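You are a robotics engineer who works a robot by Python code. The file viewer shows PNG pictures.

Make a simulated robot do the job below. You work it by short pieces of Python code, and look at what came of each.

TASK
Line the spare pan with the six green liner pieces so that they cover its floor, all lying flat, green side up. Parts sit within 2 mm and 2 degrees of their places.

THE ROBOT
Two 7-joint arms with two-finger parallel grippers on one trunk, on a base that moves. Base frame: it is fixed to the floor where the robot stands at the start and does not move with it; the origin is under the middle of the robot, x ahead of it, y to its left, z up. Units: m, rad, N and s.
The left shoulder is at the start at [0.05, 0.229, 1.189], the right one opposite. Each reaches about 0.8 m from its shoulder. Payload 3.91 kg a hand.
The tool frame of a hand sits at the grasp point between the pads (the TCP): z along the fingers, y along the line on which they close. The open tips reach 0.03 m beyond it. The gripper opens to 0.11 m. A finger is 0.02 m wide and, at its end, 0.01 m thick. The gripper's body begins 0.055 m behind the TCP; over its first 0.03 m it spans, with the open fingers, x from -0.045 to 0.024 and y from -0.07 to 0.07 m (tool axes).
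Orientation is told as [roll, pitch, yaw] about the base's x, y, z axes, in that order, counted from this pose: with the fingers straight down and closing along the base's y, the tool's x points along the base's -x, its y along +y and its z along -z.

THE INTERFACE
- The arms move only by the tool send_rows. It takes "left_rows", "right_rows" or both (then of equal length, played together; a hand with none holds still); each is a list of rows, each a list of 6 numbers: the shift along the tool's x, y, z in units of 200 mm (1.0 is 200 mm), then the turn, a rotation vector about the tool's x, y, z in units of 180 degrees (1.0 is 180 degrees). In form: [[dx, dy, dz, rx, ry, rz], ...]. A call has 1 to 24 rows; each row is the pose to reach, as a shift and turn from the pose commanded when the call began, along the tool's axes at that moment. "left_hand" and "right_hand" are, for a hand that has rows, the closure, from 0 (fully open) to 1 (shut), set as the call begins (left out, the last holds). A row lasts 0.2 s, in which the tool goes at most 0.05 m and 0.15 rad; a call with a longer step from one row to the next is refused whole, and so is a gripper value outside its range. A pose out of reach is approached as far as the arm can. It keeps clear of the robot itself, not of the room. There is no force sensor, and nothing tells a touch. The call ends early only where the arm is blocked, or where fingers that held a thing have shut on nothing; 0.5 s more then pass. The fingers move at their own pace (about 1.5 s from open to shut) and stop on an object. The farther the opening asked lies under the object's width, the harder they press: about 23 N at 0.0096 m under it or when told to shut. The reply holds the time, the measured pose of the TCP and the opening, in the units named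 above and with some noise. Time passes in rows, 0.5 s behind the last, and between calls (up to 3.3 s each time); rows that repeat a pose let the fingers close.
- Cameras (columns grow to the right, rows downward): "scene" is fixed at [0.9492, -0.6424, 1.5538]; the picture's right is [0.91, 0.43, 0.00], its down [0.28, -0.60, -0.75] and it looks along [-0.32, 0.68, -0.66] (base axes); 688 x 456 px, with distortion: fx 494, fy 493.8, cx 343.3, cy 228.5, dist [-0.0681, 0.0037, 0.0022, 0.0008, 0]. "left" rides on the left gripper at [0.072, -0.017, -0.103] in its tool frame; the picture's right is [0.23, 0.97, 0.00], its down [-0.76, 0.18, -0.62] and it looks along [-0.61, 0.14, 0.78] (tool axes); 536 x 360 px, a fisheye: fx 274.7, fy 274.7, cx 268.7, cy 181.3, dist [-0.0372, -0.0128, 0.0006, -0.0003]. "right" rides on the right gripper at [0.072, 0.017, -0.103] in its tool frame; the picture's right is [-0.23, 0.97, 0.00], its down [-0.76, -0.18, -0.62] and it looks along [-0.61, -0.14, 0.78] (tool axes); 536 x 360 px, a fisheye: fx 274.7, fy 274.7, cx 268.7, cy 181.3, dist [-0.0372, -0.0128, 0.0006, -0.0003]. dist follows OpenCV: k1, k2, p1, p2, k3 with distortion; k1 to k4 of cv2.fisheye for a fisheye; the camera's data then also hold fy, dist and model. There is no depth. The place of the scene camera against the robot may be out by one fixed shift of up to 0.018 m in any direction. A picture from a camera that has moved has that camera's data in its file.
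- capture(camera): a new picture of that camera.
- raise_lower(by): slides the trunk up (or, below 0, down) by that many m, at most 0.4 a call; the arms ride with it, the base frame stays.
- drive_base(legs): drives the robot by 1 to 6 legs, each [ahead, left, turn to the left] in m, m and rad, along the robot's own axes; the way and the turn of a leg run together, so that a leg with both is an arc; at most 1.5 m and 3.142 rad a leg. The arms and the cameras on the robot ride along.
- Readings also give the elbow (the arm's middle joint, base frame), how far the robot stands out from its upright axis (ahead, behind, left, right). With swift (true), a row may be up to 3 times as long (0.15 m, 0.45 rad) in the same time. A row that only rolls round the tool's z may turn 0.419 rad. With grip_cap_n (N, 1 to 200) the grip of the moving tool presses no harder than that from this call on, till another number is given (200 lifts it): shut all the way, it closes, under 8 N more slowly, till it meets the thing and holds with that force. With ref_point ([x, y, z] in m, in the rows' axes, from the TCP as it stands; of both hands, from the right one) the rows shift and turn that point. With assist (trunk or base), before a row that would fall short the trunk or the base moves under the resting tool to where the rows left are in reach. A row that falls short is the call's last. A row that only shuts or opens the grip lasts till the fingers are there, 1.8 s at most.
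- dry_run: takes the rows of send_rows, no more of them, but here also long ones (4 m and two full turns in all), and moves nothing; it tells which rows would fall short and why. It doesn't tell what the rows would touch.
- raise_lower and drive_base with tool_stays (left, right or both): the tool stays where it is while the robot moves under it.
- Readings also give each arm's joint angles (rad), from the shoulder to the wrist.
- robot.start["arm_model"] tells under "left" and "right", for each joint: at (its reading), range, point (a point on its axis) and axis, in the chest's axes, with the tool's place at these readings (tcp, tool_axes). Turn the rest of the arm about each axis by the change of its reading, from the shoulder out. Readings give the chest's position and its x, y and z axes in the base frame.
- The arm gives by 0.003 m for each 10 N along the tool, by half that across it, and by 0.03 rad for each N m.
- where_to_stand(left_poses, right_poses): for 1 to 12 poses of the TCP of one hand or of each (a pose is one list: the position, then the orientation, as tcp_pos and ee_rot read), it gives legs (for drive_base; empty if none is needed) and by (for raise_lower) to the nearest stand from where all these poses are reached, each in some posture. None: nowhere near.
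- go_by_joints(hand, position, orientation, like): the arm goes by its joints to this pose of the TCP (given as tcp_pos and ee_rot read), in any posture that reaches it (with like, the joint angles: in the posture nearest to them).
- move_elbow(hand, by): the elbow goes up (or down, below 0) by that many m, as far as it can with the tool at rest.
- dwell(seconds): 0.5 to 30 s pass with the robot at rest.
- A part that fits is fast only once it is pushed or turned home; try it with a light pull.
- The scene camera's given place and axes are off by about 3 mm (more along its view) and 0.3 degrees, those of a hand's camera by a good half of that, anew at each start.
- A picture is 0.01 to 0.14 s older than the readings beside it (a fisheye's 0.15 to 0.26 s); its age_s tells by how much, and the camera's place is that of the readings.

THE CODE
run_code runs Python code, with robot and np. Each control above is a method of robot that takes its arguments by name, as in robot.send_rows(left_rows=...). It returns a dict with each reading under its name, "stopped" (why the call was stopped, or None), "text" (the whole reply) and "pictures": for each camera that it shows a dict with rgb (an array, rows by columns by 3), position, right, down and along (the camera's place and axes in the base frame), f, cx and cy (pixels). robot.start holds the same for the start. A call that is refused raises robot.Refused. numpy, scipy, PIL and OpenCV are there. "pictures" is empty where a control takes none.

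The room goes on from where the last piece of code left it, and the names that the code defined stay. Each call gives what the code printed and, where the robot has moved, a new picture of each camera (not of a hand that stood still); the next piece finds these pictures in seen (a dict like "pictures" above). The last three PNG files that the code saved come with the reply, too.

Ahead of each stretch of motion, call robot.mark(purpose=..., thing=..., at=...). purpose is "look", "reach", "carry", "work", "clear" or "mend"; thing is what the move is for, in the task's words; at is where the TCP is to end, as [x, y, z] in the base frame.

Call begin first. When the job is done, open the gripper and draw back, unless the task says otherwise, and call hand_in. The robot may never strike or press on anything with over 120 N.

Request:
begin()

```text
The code runs in /workdir/runs/start0.
time: 0.0
left_tcp_pos: [0.315, 0.1591, 1.1469]
left_ee_rot: [0.0, 0.0, -0.001]
left_gripper_width: 0.1099
left_joint angles: [1.888, 0.838, -1.358, 2.208, 2.019, -1.791, 1.445]
left_elbow: [0.2599, 0.4459, 1.2655]
right_tcp_pos: [0.372, -0.1866, 1.1593]
right_ee_rot: [-0.002, 0.001, -0.002]
right_gripper_width: 0.1098
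right_joint angles: [1.649, 0.801, -1.108, 2.005, -1.283, 2.011, -1.861]
right_elbow: [0.2753, -0.4397, 1.2155]
trunk travel left (down, up): [-0.409, 0.094]
robot x, y, heading: [-0.0017, -0.0009, 0.008]
stands out: [0.417, 0.295, 0.51, 0.508]
chest position: [-0.0005, -0.0004, 1.1908]
chest axes: [[1.0, 0.0, 0.0], [0.0, 1.0, 0.0], [0.0, 0.0, 1.0]]
at 0 s; pictures: scene, right, left
```

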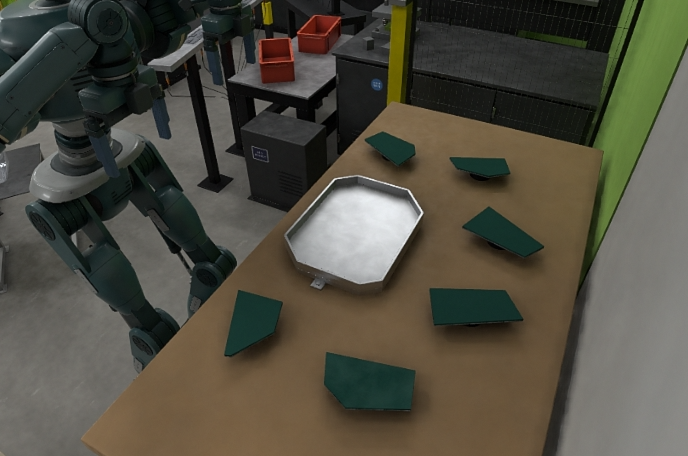

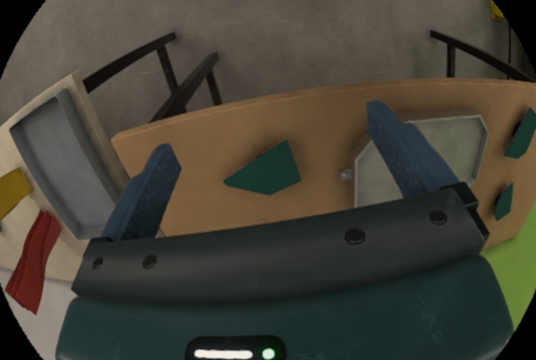

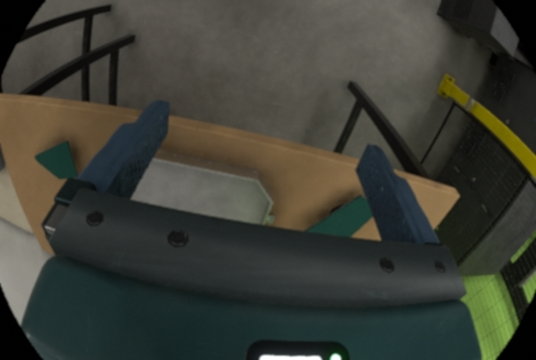

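```python
import numpy as np, cv2, os
from PIL import Image
print(os.getcwd(), os.listdir('.'))
s=robot.start
for k,v in s.items():
    if k not in('pictures',): print(k, v)
for c,p in s['pictures'].items():
    print(c,{k:(v if k!='rgb' else v.shape) for k,v in p.items()})
sc=s['pictures']['scene']['rgb']
Image.fromarray(sc).resize((688*2,456*2),Image.LANCZOS).save('scene2.png')
```

```text
/workdir/runs/start0 ['now.json', '.link', '.new', '.mark', '.shown', 'printed.txt', 'pics']
stopped None
text time: 0.0
left_tcp_pos: [0.315, 0.1591, 1.1469]
left_ee_rot: [0.0, 0.0, -0.001]
left_gripper_width: 0.1099
left_joint angles: [1.888, 0.838, -1.358, 2.208, 2.019, -1.791, 1.445]
left_elbow: [0.2599, 0.4459, 1.2655]
right_tcp_pos: [0.372, -0.1866, 1.1593]
right_ee_rot: [-0.002, 0.001, -0.002]
right_gripper_width: 0.1098
right_joint angles: [1.649, 0.801, -1.108, 2.005, -1.283, 2.011, -1.861]
right_elbow: [0.2753, -0.4397, 1.2155]
trunk travel left (down, up): [-0.409, 0.094]
robot x, y, heading: [-0.0017, -0.0009, 0.008]
stands out: [0.417, 0.295, 0.51, 0.508]
chest position: [-0.0005, -0.0004, 1.1908]
chest axes: [[1.0, 0.0, 0.0], [0.0, 1.0, 0.0], [0.0, 0.0, 1.0]]
time 0.0
left_tcp_pos [0.315, 0.1591, 1.1469]
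left_ee_rot [0.0, 0.0, -0.001]
left_gripper_width 0.1099
left_joint angles [1.888, 0.838, -1.358, 2.208, 2.019, -1.791, 1.445]
left_elbow [0.2599, 0.4459, 1.2655]
right_tcp_pos [0.372, -0.1866, 1.1593]
right_ee_rot [-0.002, 0.001, -0.002]
right_gripper_width 0.1098
right_joint angles [1.649, 0.801, -1.108, 2.005, -1.283, 2.011, -1.861]
right_elbow [0.2753, -0.4397, 1.2155]
trunk travel left (down, up) [-0.409, 0.094]
robot x, y, heading [-0.0017, -0.0009, 0.008]
stands out [0.417, 0.295, 0.51, 0.508]
chest position [-0.0005, -0.0004, 1.1908]
chest axes [[1.0, 0.0, 0.0], [0.0, 1.0, 0.0], [0.0, 0.0, 1.0]]
arm_model {'left': {'at': [1.88897, 0.83758, -1.35804, 2.20802, 2.019, -1.79158, 1.44478], 'range': [[-1.15192, 2.96706], [-0.40143, 2.56563], [-2.56563, 2.56563], [0.03491, 2.51327], [-2.86234, 2.86234], [-2.00713, 2.00713], [-3.00197, 3.00197]], 'point': [[0.05, 0.1646, 0.0], [0.05, 0.229, 0.0], [0.1091, 0.2981, 0.0195], [0.2595, 0.4463, 0.0735], [0.289, 0.3575, 0.103], [0.3141, 0.1601, 0.1477], [0.3141, 0.1601, 0.0927]], 'axis': [[0.0, -1.0, 0.0], [-0.3129, 0.0, 0.9498], [-0.6356, -0.7431, -0.2094], [0.4548, -0.1413, -0.8793], [-0.1233, 0.9679, -0.2192], [-0.992, -0.1263, 0.0], [-0.0001, 0.0003, 1.0]], 'slides': [False, False, False, False, False, False, False], 'tcp': [0.3141, 0.16, -0.0423], 'tool_axes': [[-1.0, -0.0007, -0.0001], [-0.0007, 1.0, -0.0003], [0.0001, -0.0003, -1.0]]}, 'right': {'at': [1.64916, 0.80163, -1.10881, 2.00503, -1.28247, 2.00992, -1.86052], 'range': [[-1.15192, 2.96706], [-0.40143, 2.56563], [-2.56563, 2.56563], [0.03491, 2.51327], [-2.86234, 2.86234], [-2.00713, 2.00713], [-3.00197, 3.00197]], 'point': [[0.05, -0.1646, 0.0], [0.05, -0.229, 0.0], [0.1145, -0.2958, 0.0051], [0.2771, -0.4393, 0.0268], [0.3196, -0.3638, 0.0728], [0.3723, -0.1869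, 0.1597], [0.3723, -0.1869, 0.1047]], 'axis': [[0.0, -1.0, 0.0], [0.0783, 0.0, -0.9969], [0.6934, -0.7185, 0.0544], [-0.3893, -0.31, 0.8674], [0.2583, 0.8671, 0.4258], [-0.9584, 0.2856, -0.0003], [0.0005, 0.0006, -1.0]], 'slides': [False, False, False, False, False, False, False], 'tcp': [0.3723, -0.1868, -0.0303], 'tool_axes': [[-1.0, 0.0, -0.0005], [0.0, 1.0, 0.0006], [0.0005, 0.0006, -1.0]]}}
scene {'position': array([ 0.9492, -0.6424,  1.5538]), 'right': array([0.9051, 0.4252, 0.    ]), 'down': array([ 0.2812, -0.5985, -0.7501]), 'along': array([-0.319 ,  0.6789, -0.6613]), 'f': 494.0, 'cx': 343.3, 'cy': 228.5, 'fy': 493.8, 'dist': array([-0.0681,  0.0037,  0.0022,  0.0008,  0.    ]), 'model': 'radial', 'age_s': 0.032, 'rgb': (456, 688, 3)}
right {'position': array([ 0.3   , -0.1694,  1.2623]), 'right': array([2.271e-01, 9.739e-01, 2.000e-04]), 'down': array([ 0.7619, -0.1778,  0.6229]), 'along': array([ 0.6066, -0.1413, -0.7824]), 'f': 274.7, 'cx': 268.7, 'cy': 181.3, 'fy': 274.7, 'dist': array([-0.0372, -0.0128,  0.0006, -0.0003]), 'model': 'fisheye', 'age_s': 0.194, 'rgb': (360, 536, 3)}
left {'position': array([0.2418, 0.1449, 1.2505]), 'right': array([-0.2279,  0.9737, -0.0017]), 'down': array([0.7614, 0.1793, 0.623 ]), 'along': array([ 0.607 ,  0.1405, -0.7822]), 'f': 274.7, 'cx': 268.7, 'cy': 181.3, 'fy': 274.7, 'dist': array([-0.0372, -0.0128,  0.0006, -0.0003]), 'model': 'fisheye', 'age_s': 0.247, 'rgb': (360, 536, 3)}
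at 0 s; pictures: scene2.png
```

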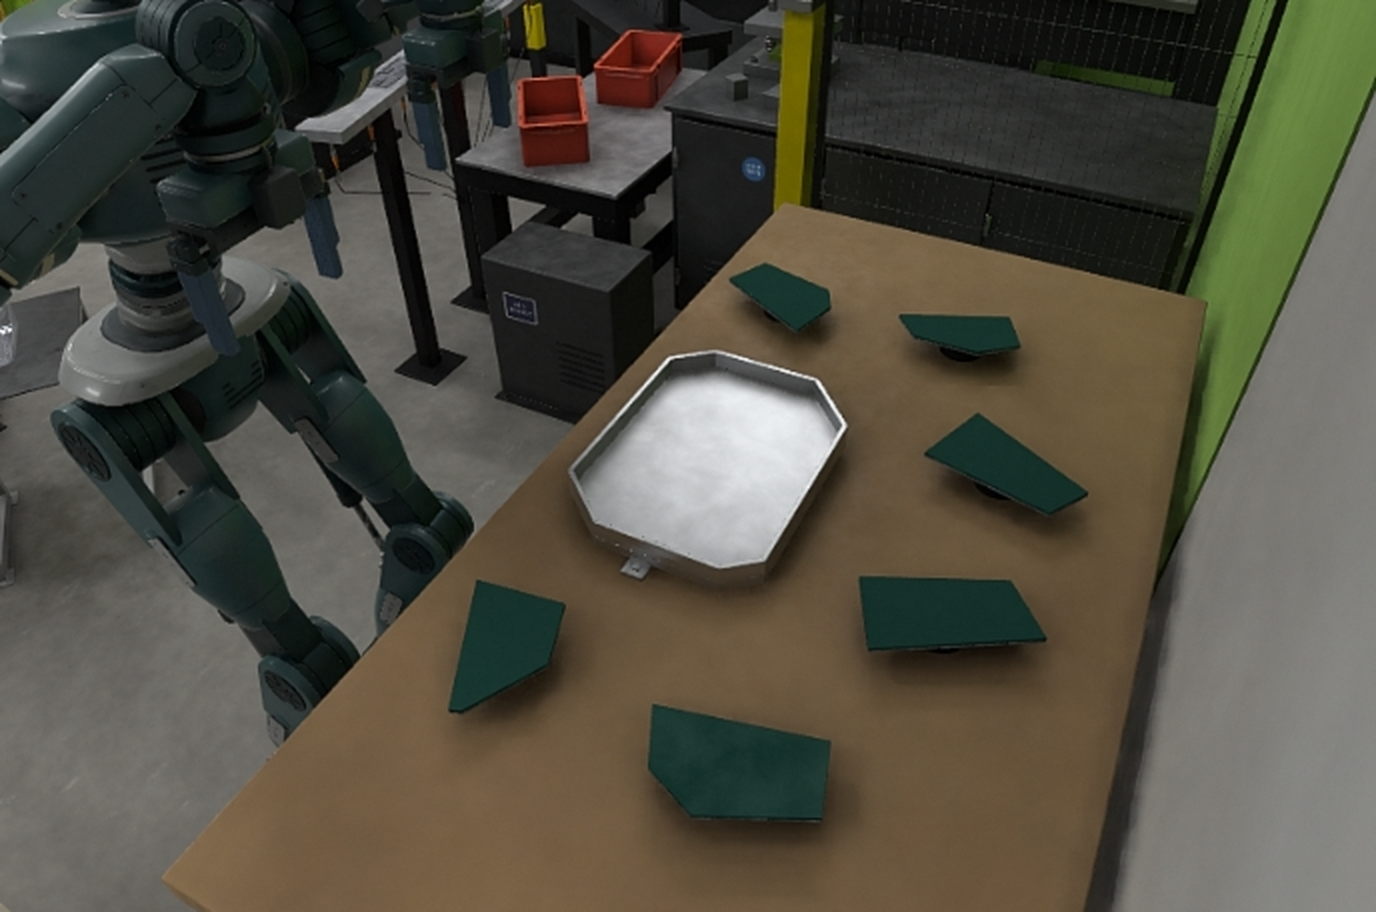

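```python
def grab(cam,n=8):
    ims=[];p=None
    for i in range(n):
        r=robot.capture(camera=cam); p=r['pictures'][cam]; ims.append(p['rgb'].astype(np.float32))
    q=dict(p); q['rgb']=np.mean(ims,0); q['std']=np.std(ims,0).mean()
    return q
S0=grab('scene',12); R0=grab('right',6); L0=grab('left',6)
print(S0['std'],R0['std'], S0['position'],R0['position'],L0['position'])
def crop(im,x0,y0,x1,y1,k,name=None,gamma=1.0):
    a=np.clip(im[y0:y1,x0:x1],0,255)/255.
    a=(a**gamma*255).astype(np.uint8)
    o=cv2.resize(a,None,fx=k,fy=k,interpolation=cv2.INTER_CUBIC)
    if name: Image.fromarray(o).save(name)
    return o
crop(S0['rgb'],340,110,580,280,6,'a.png',0.6)
crop(S0['rgb'],200,260,550,430,4,'b.png',0.6)
crop(S0['rgb'],270,160,440,305,7,'c.png',0.9)
```

```text
0.7154471 2.922922 [ 0.9492 -0.6424  1.5538] [ 0.3    -0.1694  1.2623] [0.2418 0.1449 1.2505]
at 0 s; pictures: a.png, b.png, c.png
```

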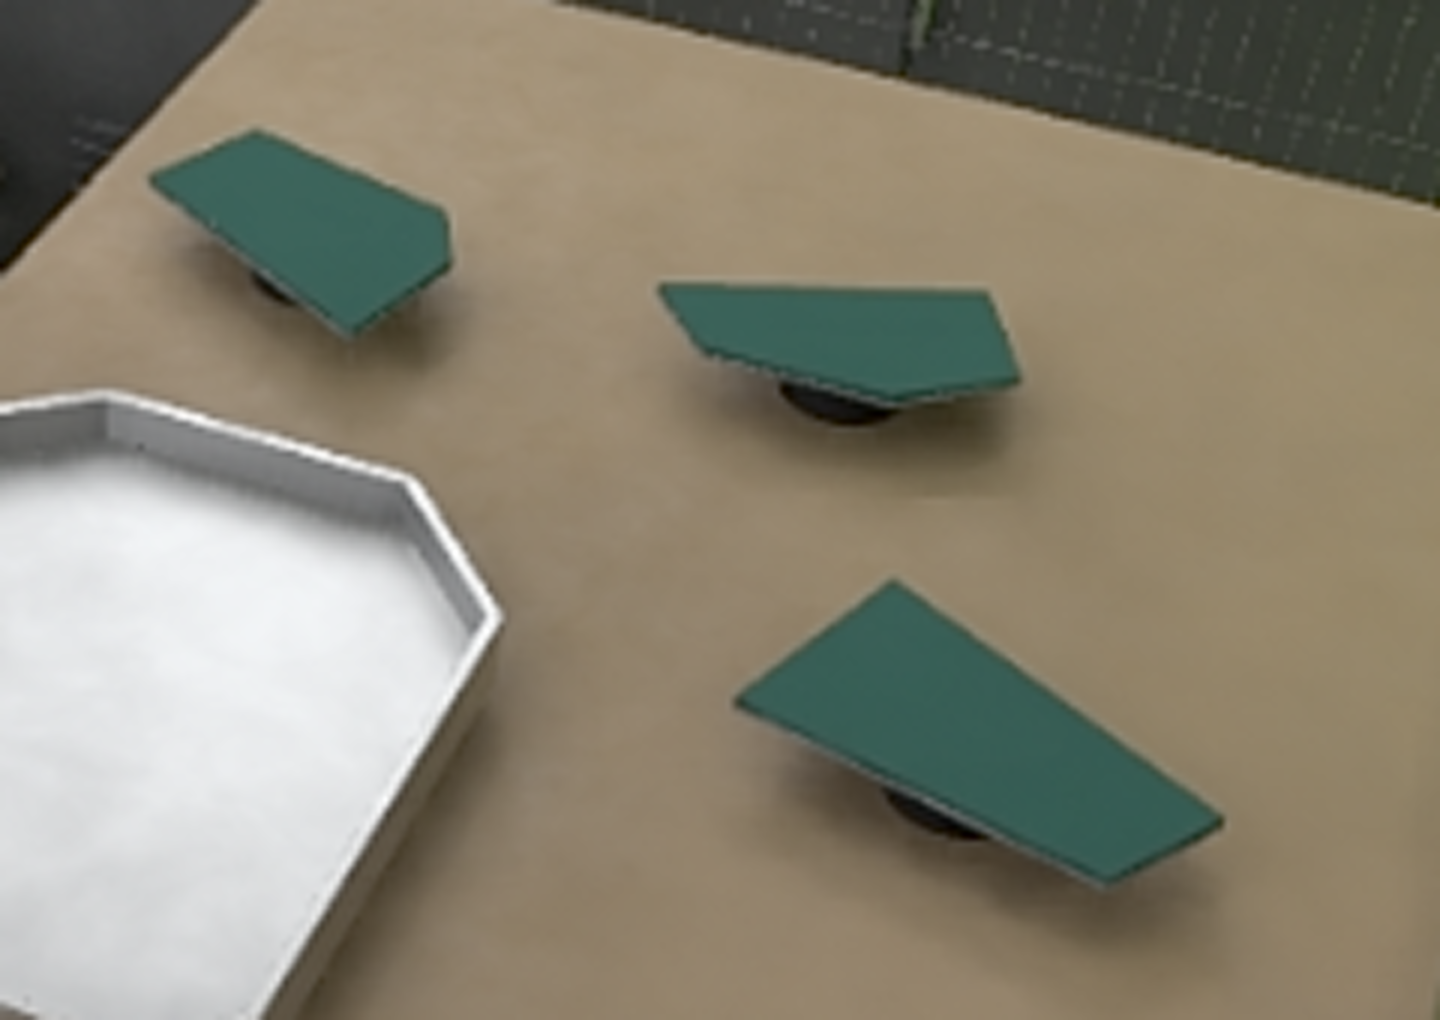

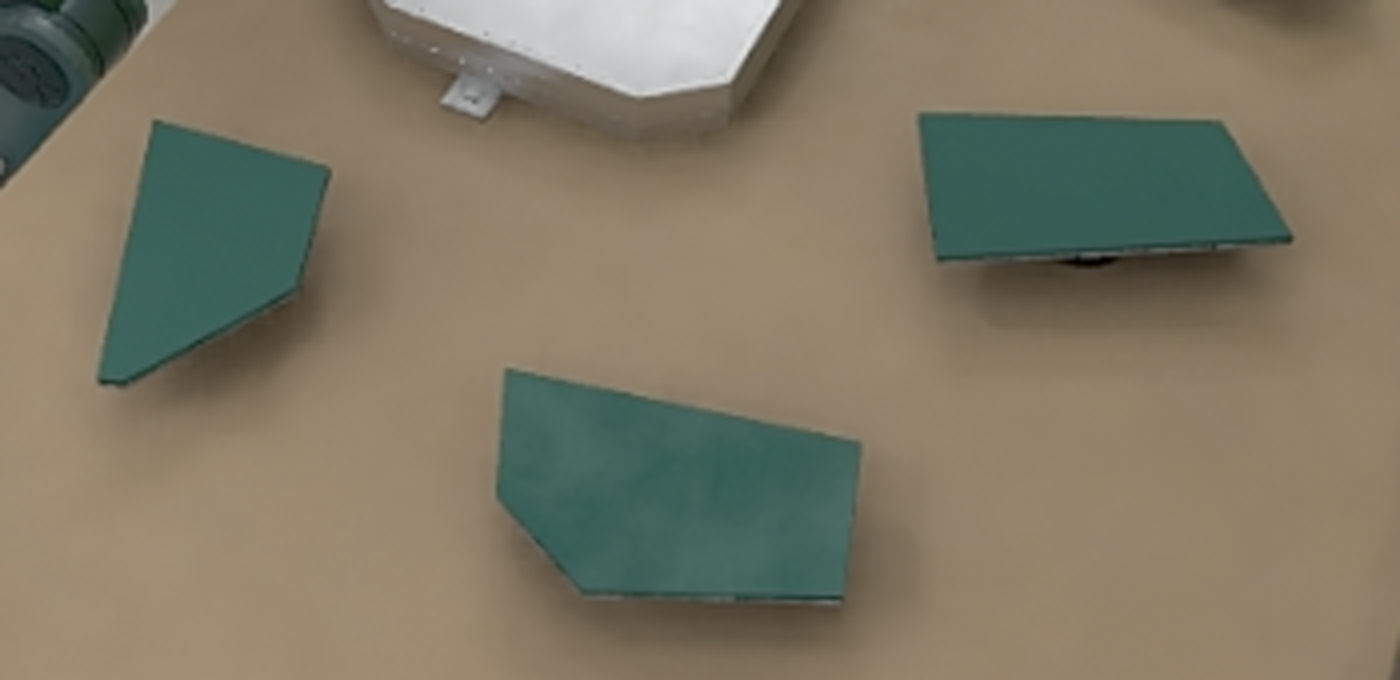

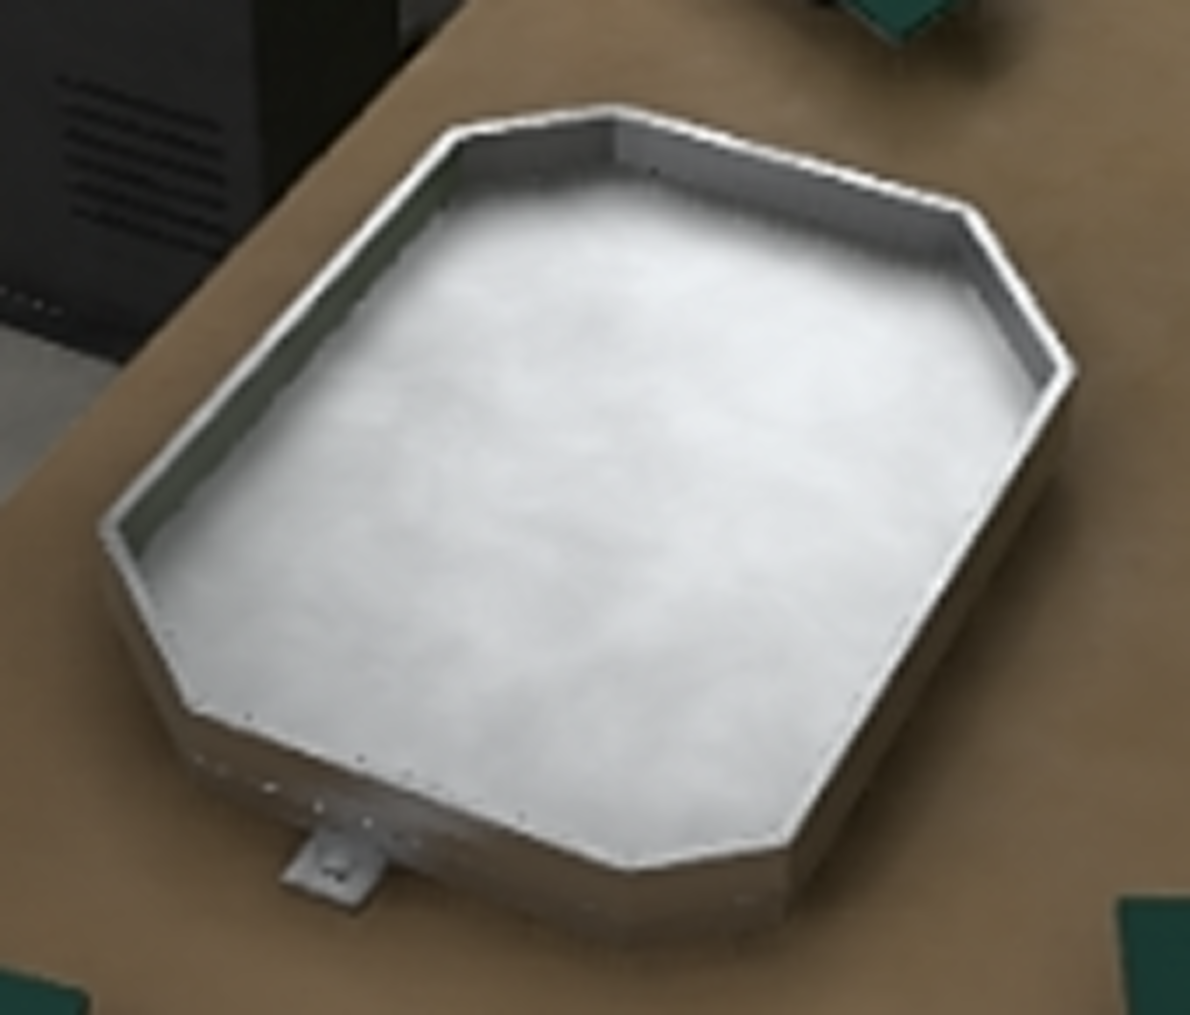

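```python
crop(R0['rgb'],0,0,536,360,3,'a.png',0.7)
crop(L0['rgb'],0,0,536,360,3,'b.png',0.7)
```

```text
at 0 s; pictures: a.png, b.png
```

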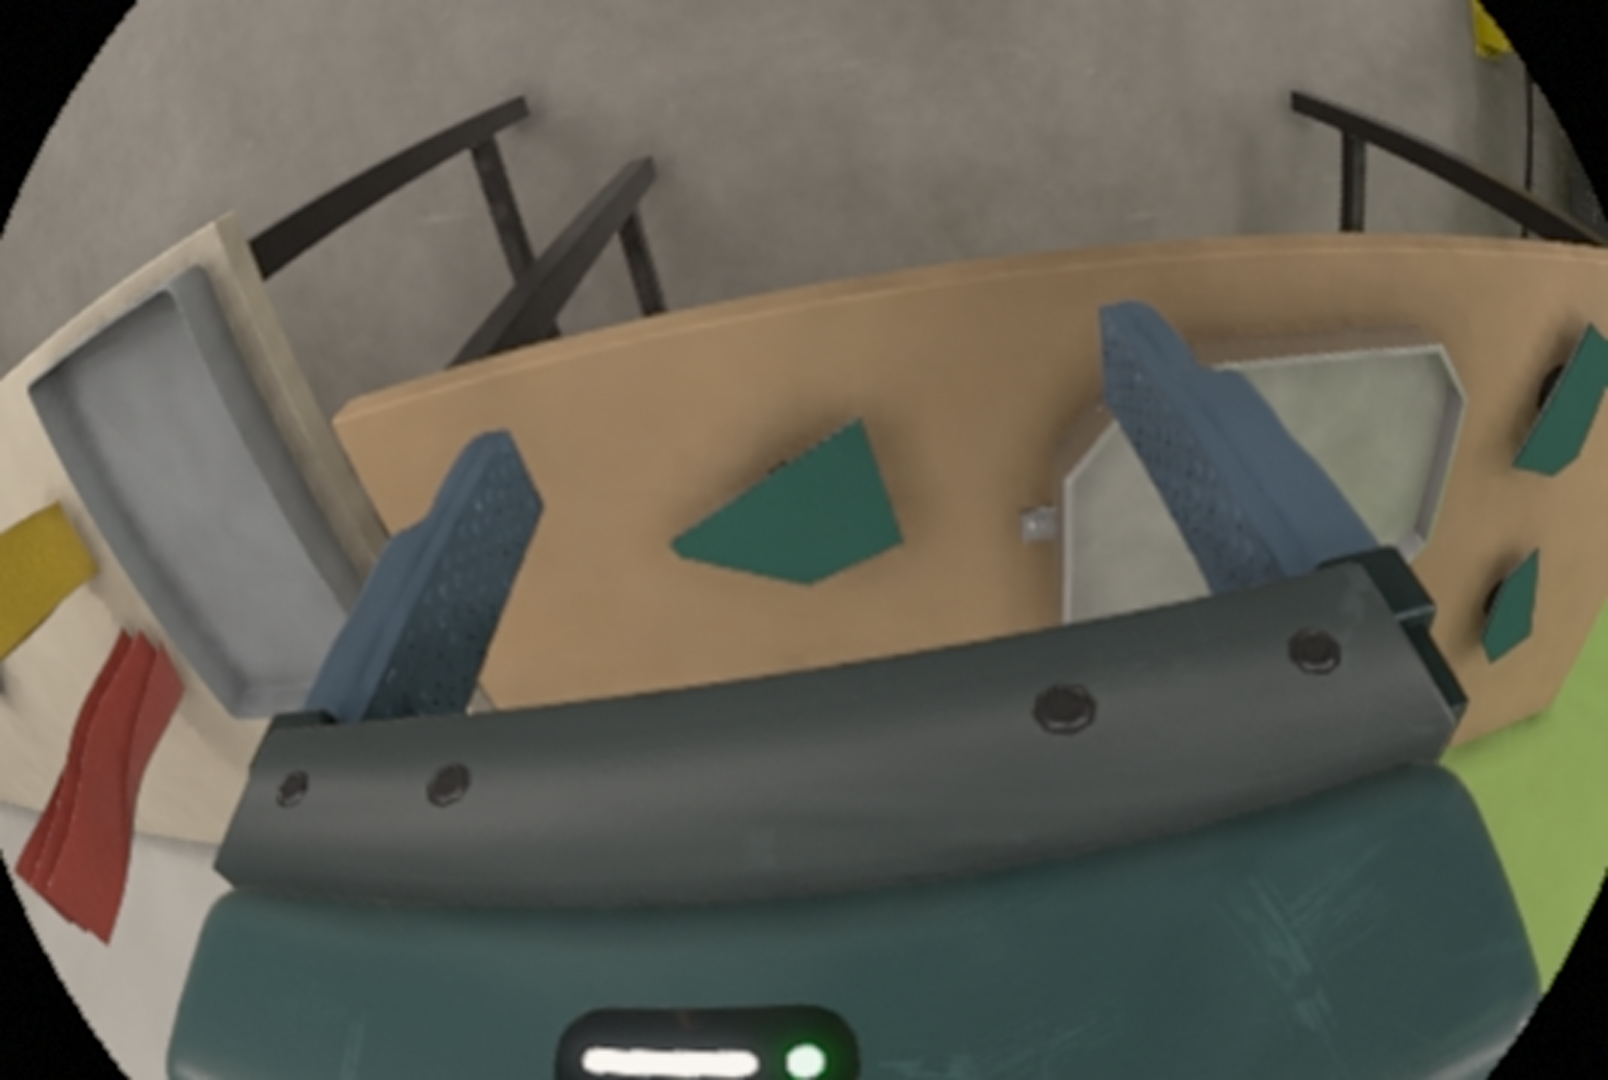

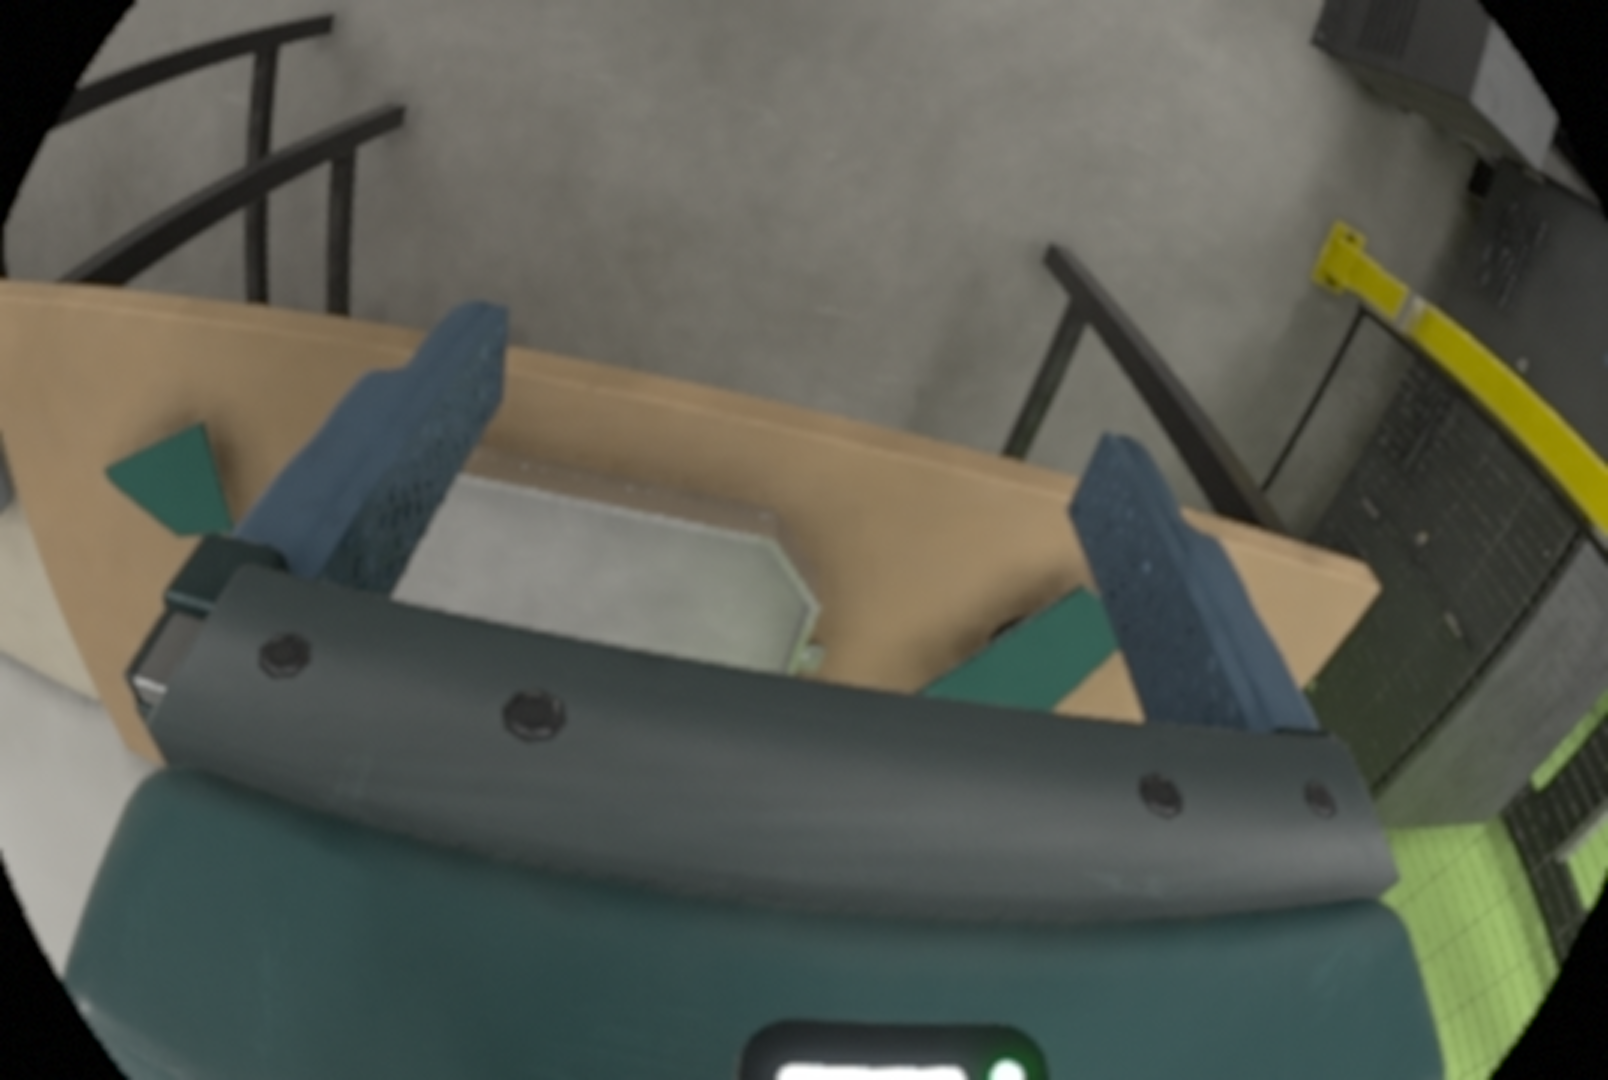

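```python
from scipy.spatial.transform import Rotation as Rot
from scipy.optimize import least_squares
np.set_printoptions(precision=4,suppress=True,linewidth=160)
def camR(c):
    M=np.array([c['right'],c['down'],c['along']],float).T
    u,s,vt=np.linalg.svd(M); return u@vt
def proj(c,P):
    P=np.atleast_2d(P); X=(P-c['position'])@camR(c)
    d=c['dist']
    if c['model']=='fisheye':
        r=np.hypot(X[:,0],X[:,1]); th=np.arctan2(r,X[:,2])
        td=th*(1+d[0]*th**2+d[1]*th**4+d[2]*th**6+d[3]*th**8)
        x=X[:,0]/np.maximum(r,1e-12)*td; y=X[:,1]/np.maximum(r,1e-12)*td
    else:
        a=X[:,0]/X[:,2]; b=X[:,1]/X[:,2]; r2=a*a+b*b
        k=1+d[0]*r2+d[1]*r2**2+d[4]*r2**3
        x=a*k+2*d[2]*a*b+d[3]*(r2+2*a*a); y=b*k+d[2]*(r2+2*b*b)+2*d[3]*a*b
    return np.c_[c['f']*x+c['cx'],c['fy']*y+c['cy']]
def rays(c,uv):
    uv=np.atleast_2d(np.array(uv,float)); d=c['dist']
    x=(uv[:,0]-c['cx'])/c['f']; y=(uv[:,1]-c['cy'])/c['fy']
    if c['model']=='fisheye':
        td=np.hypot(x,y); th=td.copy()
        for i in range(30):
            th=td/(1+d[0]*th**2+d[1]*th**4+d[2]*th**6+d[3]*th**8)
        s=np.sin(th)/np.maximum(td,1e-12); X=np.c_[x*s,y*s,np.cos(th)]
    else:
        a=x.copy();b=y.copy()
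        for i in range(30):
            r2=a*a+b*b;k=1+d[0]*r2+d[1]*r2**2+d[4]*r2**3
            a,b=(x-(2*d[2]*a*b+d[3]*(r2+2*a*a)))/k,(y-(d[2]*(r2+2*b*b)+2*d[3]*a*b))/k
        X=np.c_[a,b,np.ones_like(a)]; X/=np.linalg.norm(X,axis=1)[:,None]
    return X@camR(c).T
def onz(c,uv,z):
    d=rays(c,uv); t=(z-c['position'][2])/d[:,2]; return c['position']+d*t[:,None]
def tri(obs):
    A=np.zeros((3,3));b=np.zeros(3)
    for c,uv in obs:
        d=rays(c,uv)[0];M=np.eye(3)-np.outer(d,d);A+=M;b+=M@c['position']
    P=np.linalg.solve(A,b)
    return P,[np.linalg.norm(np.cross(P-c['position'],rays(c,uv)[0])) for c,uv in obs]
def un(p,x0,y0,k): return [(p[0]+.5)/k-.5+x0,(p[1]+.5)/k-.5+y0]
h=lambda p:un(p,0,0,3); sb=lambda p:un(p,200,260,4); sa=lambda p:un(p,340,110,6); scp=lambda p:un(p,270,160,7); s2=lambda p:un(p,0,0,2)
print('A0',tri([(S0,sb((155,120))),(R0,h((861,418))),(L0,h((203,423)))]),tri([(R0,h((861,418))),(L0,h((203,423)))]))
print('A1',tri([(S0,sb((331,168))),(R0,h((904,541)))]))
print('A2',tri([(S0,sb((297,287))),(R0,h((810,585)))]))
print('A4',tri([(S0,sb((98,380))),(R0,h((670,543))),(L0,h((106,470)))]))
print('table c',tri([(S0,s2((163,880))),(R0,h((333,420)))]))
print('table c2',tri([(S0,s2((783,204))),(L0,h((1381,587)))]))
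print('pan',tri([(S0,scp((450,130))),(R0,h((1443,345))),(L0,h((772,538)))]),tri([(R0,h((1443,345))),(L0,h((772,538)))]))
print('pan',tri([(S0,scp((613,103))),(R0,h((1467,400))),(L0,h((822,607)))]))
print('pan',tri([(S0,scp((187,712))),(R0,h((1062,480)))]))
print('F',tri([(S0,sa((148,178))),(R0,h((1591,324))),(L0,h((1083,587)))]))
```

```text
A0 (array([ 0.5208, -0.1883,  0.8809]), [np.float64(0.0050836571343426725), np.float64(0.003386617270442395), np.float64(0.0018697869589573023)]) (array([ 0.5196, -0.1907,  0.8801]), [np.float64(0.0008381542532521448), np.float64(0.000838154253252227)])
A1 (array([ 0.609 , -0.1784,  0.8808]), [np.float64(0.0040974549439514105), np.float64(0.004097454943951389)])
A2 (array([ 0.629 , -0.2405,  0.8817]), [np.float64(0.003922807525855226), np.float64(0.003922807525855329)])
A4 (array([ 0.5787, -0.3145,  0.8813]), [np.float64(0.004985437329149182), np.float64(0.004307706541980463), np.float64(0.0008864498898443999)])
table c (array([ 0.4522, -0.5165,  0.8483]), [np.float64(0.00590458943657889), np.float64(0.005904589436578903)])
table c2 (array([0.49  , 0.6831, 0.8465]), [np.float64(0.0006910469343430082), np.float64(0.0006910469343429387)])
pan (array([0.529 , 0.1933, 0.8828]), [np.float64(0.003570919358574116), np.float64(0.001112604434023416), np.float64(0.0032049384630252202)]) (array([0.5254, 0.1903, 0.8856]), [np.float64(0.0006216895042709671), np.float64(0.0006216895042710164)])
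pan (array([0.5736, 0.2312, 0.8828]), [np.float64(0.0021941970426693704), np.float64(0.001550597756189633), np.float64(0.0011723740907526449)])
pan (array([ 0.5839, -0.0813,  0.8825]), [np.float64(0.003428767630877651), np.float64(0.003428767630877685)])
F (array([0.5239, 0.389 , 0.8794]), [np.float64(0.001648862598513889), np.float64(0.0006343746622567894), np.float64(0.0010442101626906943)])
at 0 s; pictures: none, as the robot has not moved
```

```python
pts=[[('S',sb((155,120))),('R',h((861,418))),('L',h((203,423)))],
[('S',sb((331,168))),('R',h((904,541)))],
[('S',sb((297,287))),('R',h((810,585)))],
[('S',sb((98,380))),('R',h((670,543))),('L',h((106,470)))],
[('S',s2((163,880))),('R',h((333,420)))],
[('S',s2((783,204))),('L',h((1381,587)))],
[('S',scp((450,130))),('R',h((1443,345))),('L',h((772,538)))],
[('S',scp((613,103))),('R',h((1467,400))),('L',h((822,607)))],
[('S',scp((187,712))),('R',h((1062,480)))],
[('S',sa((148,178))),('R',h((1591,324))),('L',h((1083,587)))],
[('S',sa((350,335))),('R',h((1513,467)))],
[('S',sa((453,262))),('R',h((1553,477)))],
[('S',sa((657,283))),('R',h((1538,548)))],
]
def adj(c,dp,dr):
    q=dict(c);R=Rot.from_rotvec(dr).as_matrix()@camR(c)
    q['position']=c['position']+dp;q['right'],q['down'],q['along']=R.T;return q
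def f(x):
    C={'S':adj(S0,x[0:3],x[3:6]),'R':adj(R0,x[6:9],x[9:12]),'L':adj(L0,x[12:15],x[15:18])}
    P=x[18:].reshape(-1,3);r=[]
    for p,o in zip(P,pts):
        for c,uv in o:r+=list((proj(C[c],p)[0]-uv)/0.6)
    r+=list(x[0:3]/.01)+list(x[3:6]/.004)+list(x[6:9]/.0015)+list(x[9:12]/.003)+list(x[12:15]/.0015)+list(x[15:18]/.003)
    return np.array(r)
C0={'S':S0,'R':R0,'L':L0}
x0=np.r_[np.zeros(18),np.concatenate([tri([(C0[c],uv) for c,uv in o])[0] for o in pts])]
o=least_squares(f,x0);print(o.cost,o.x[:18].reshape(-1,3));print(o.x[18:].reshape(-1,3))
S1=adj(S0,o.x[:3],o.x[3:6])
poly_px={'A':[sb(p) for p in [(155,120),(98,380),(124,381),(297,286),(331,168)]],
'B':[sb(p) for p in [(506,368),(497,495),(582,592),(843,597),(862,442)]],
'C':[sb(p) for p in [(919,113),(937,257),(1293,236),(1221,121)]],
'D':[sa(p) for p in [(893,579),(734,699),(1104,881),(1226,818)]],
'E':[sa(p) for p in [(657,283),(703,349),(893,396),(1022,377),(989,291)]],
'F':[sa(p) for p in [(148,178),(350,333),(453,260),(447,211),(255,128)]]}
rim_px=[scp(p) for p in [(457,138),(116,530),(196,705),(632,860),(783,838),(1060,372),(962,214),(612,114)]]
zp=0.881
for k,v in poly_px.items():
    P=onz(S1,v,zp)[:,:2];E=np.roll(P,-1,0)-P;a=np.degrees(np.arctan2(E[:,1],E[:,0]))
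    print(k,P.mean(0),'len',np.linalg.norm(E,axis=1).round(4)*1000,'ang',(180-(a-np.roll(a,1))%360).round(1))
P=onz(S1,rim_px,0.883)[:,:2];E=np.roll(P,-1,0)-P;print(P,np.linalg.norm(E,axis=1),np.degrees(np.arctan2(E[:,1],E[:,0])))
def ortho(c,z,xr,yr,res,gamma=0.7):
    xs=np.arange(xr[1],xr[0],-res);ys=np.arange(yr[1],yr[0],-res)
    X,Y=np.meshgrid(xs,ys,indexing='ij');uv=proj(c,np.c_[X.ravel(),Y.ravel(),np.full(X.size,z)]).astype(np.float32)
    o=cv2.remap(c['rgb'].astype(np.float32),uv[:,0].reshape(X.shape),uv[:,1].reshape(X.shape),cv2.INTER_CUBIC)
    return ((np.clip(o,0,255)/255)**gamma*255).astype(np.uint8)
Image.fromarray(ortho(S1,zp,(0.42,1.05),(-0.5,0.6),0.0007)).save('a.png')
```

```text
5.717684726048373 [[-0.0032 -0.0067  0.0037]
 [-0.0004  0.002  -0.    ]
 [-0.      0.0003  0.    ]
 [ 0.0008 -0.0007  0.0031]
 [ 0.0001 -0.0001 -0.0001]
 [-0.0005 -0.0001 -0.0025]]
[[ 0.5176 -0.1894  0.8829]
 [ 0.6047 -0.1799  0.8831]
 [ 0.625  -0.2419  0.8835]
 [ 0.5757 -0.3157  0.8825]
 [ 0.4502 -0.5194  0.8494]
 [ 0.4871  0.6723  0.8533]
 [ 0.5247  0.1898  0.8869]
 [ 0.5692  0.2282  0.8867]
 [ 0.5792 -0.0835  0.8857]
 [ 0.5197  0.3834  0.8844]
 [ 0.6409  0.3083  0.884 ]
 [ 0.6614  0.376   0.8848]
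 [ 0.7433  0.3948  0.8848]]
A [ 0.5805 -0.2465] len [139.8  10.7  80.8  65.   87.8] ang [ 71.8  91.6 141.8 133.5 101.3]
B [ 0.7995 -0.2669] len [ 57.9  51.8  96.2  67.2 144.8] ang [ 78.1 139.2 130.2 100.5  92. ]
C [ 0.9125 -0.0417] len [ 81.9 156.5  68.  138. ] ang [ 89.7  84.3  80.5 105.5]
D [0.9235 0.1738] len [ 97.4 139.1  58.1 153.1] ang [ 80.2  83.9 108.5  87.3]
E [0.8253 0.3974] len [ 49.5  77.2  56.9  62.4 138.4] ang [ 75.5 127.3 141.5 105.8  90. ]
F [0.6008 0.3905] len [143.4  72.6  38.8 105.   65.3] ang [ 98.1  74.2 141.3 129.2  97.2]
[[ 0.5274  0.1925]
 [ 0.5225 -0.0247]
 [ 0.5787 -0.0777]
 [ 0.7105 -0.0794]
 [ 0.7435 -0.0553]
 [ 0.7484  0.1606]
 [ 0.694   0.224 ]
 [ 0.5686  0.2269]] [0.2172 0.0772 0.1318 0.0409 0.216  0.0835 0.1255 0.0537] [ -91.2837  -43.3343   -0.7563   36.0886   88.7084  130.6061  178.6521 -140.1015]
at 0 s; pictures: a.png
```

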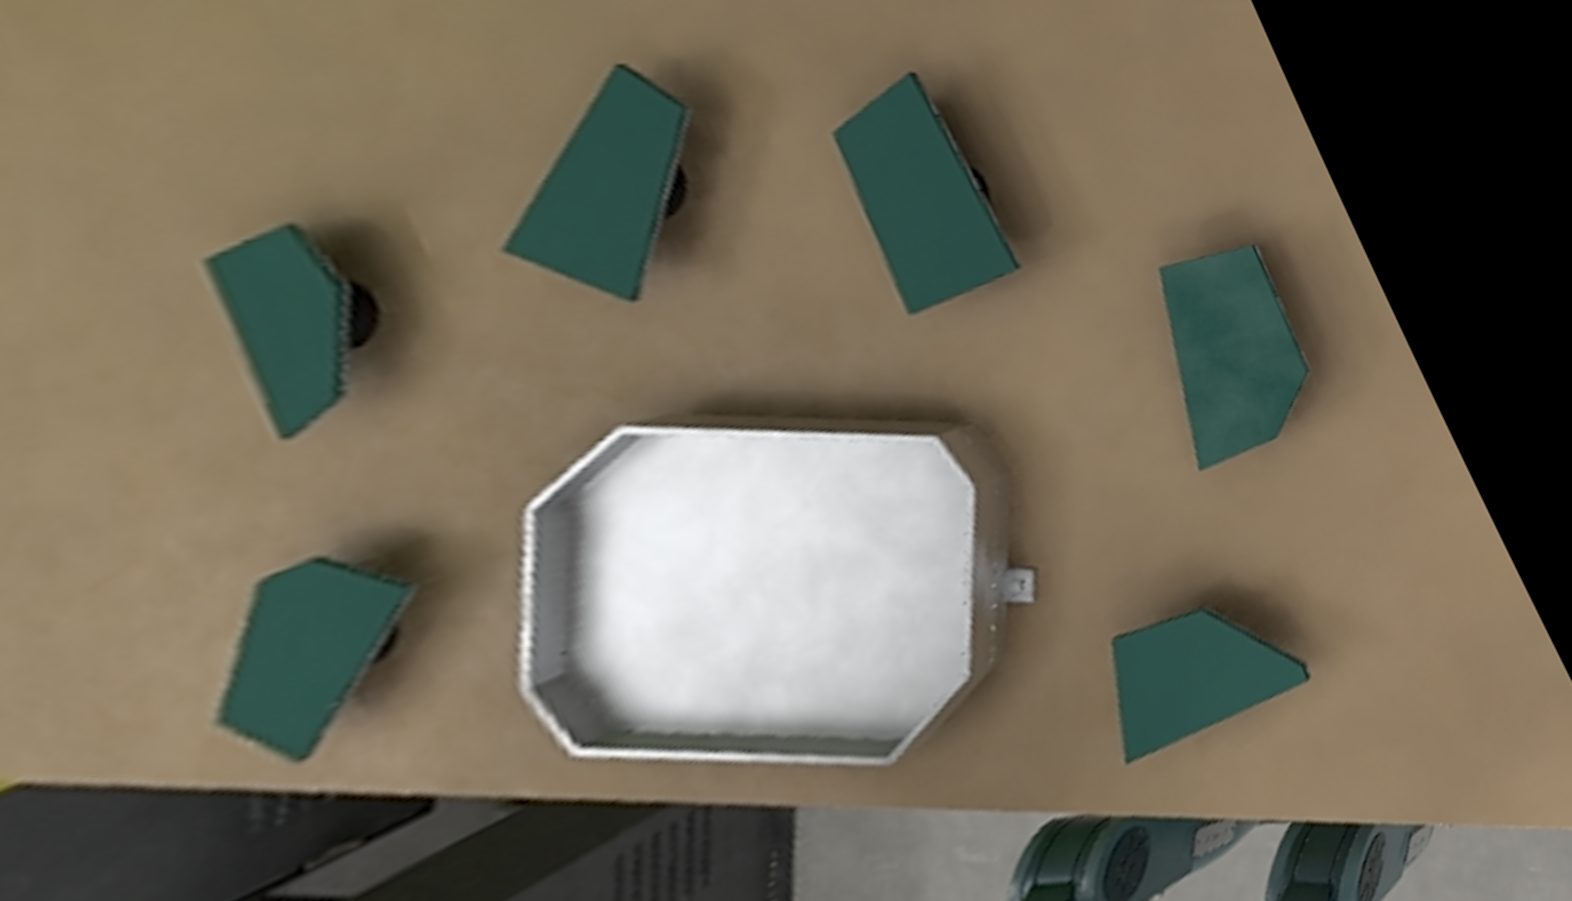

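```python
for i in range(4):
    r=robot.capture(camera='left'); print({k:v for k,v in r.items() if k not in('pictures','text')}, r['pictures']['left']['position'])
print(r['text'])
def show(r): print({k:v for k,v in r.items() if k not in('pictures','text')})
z=0.912
for L,R in [([[0.92,0.17,z,0,0,-0.35]],None),(None,[[0.91,-0.04,z,0,0,0.45]]),([[0.92,0.17,z,0,0,-0.35],[0.825,0.40,z,0,0,0.4],[0.6,0.39,z,0,0,-0.4],[0.59,-0.04,0.89,0,0,0]],[[0.91,-0.04,z,0,0,0.45],[0.8,-0.27,z,0,0,0.3],[0.565,0.15,0.89,0,0,1.57]])]:
    kw={}
    if L: kw['left_poses']=L
    if R: kw['right_poses']=R
    try: print(robot.where_to_stand(**kw)['text'])
    except Exception as e: print(e)
im=crop(S0['rgb'],0,0,344,400,3,None,0.6).copy()
def draw(im,c,P,x0,y0,k,col=(255,0,0),closed=False,n=12,th=1):
    P=np.array(P,float)
    if closed:P=np.vstack([P,P[:1]])
    Q=np.concatenate([np.linspace(P[i],P[i+1],n) for i in range(len(P)-1)])
    uv=(proj(c,Q)-[x0,y0]+.5)*k-.5
    cv2.polylines(im,[np.round(uv*16).astype(np.int32)],False,col,th,cv2.LINE_AA,4)
draw(im,S1,[[0,0,0],[0,0,1.3]],0,0,3)
for zz in [0.5,0.6,0.7,0.8,0.85,0.9,1.0]:
    draw(im,S1,[[0,0,zz],[0.1,0,zz]],0,0,3,(255,255,0));draw(im,S1,[[0.1,0,zz],[0.2,0,zz]],0,0,3,(0,255,255))
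Image.fromarray(im).save('a.png')
im=crop(R0['rgb'],0,0,536,360,3,None,0.7).copy()
T0=np.diag([-1.,1,-1])
for sg in(1,-1):
    for yy in (0.055,0.065):
        Pq=np.array([[.01,sg*yy,-.03],[.01,sg*yy,.03],[-.01,sg*yy,.03],[-.01,sg*yy,-.03]])@T0.T+robot.start['right_tcp_pos']
        draw(im,R0,Pq,0,0,3)
Image.fromarray(im).save('b.png')
```

```text
{'stopped': None, 'taken': ''} [0.2418 0.1449 1.2505]
{'stopped': None, 'taken': ''} [0.2418 0.1449 1.2505]
{'stopped': None, 'taken': ''} [0.2418 0.1449 1.2505]
{'stopped': None, 'taken': ''} [0.2418 0.1449 1.2505]
taken
legs: [[0.225, 0.0, 0.0], [0.0, 0.0, -1.047]]
by: 0.0
legs: [[0.3, 0.15, 0.0], [0.0, 0.0, 0.262]]
by: -0.1
legs: None
by: None
at 0 s; pictures: scene, a.png, b.png
```

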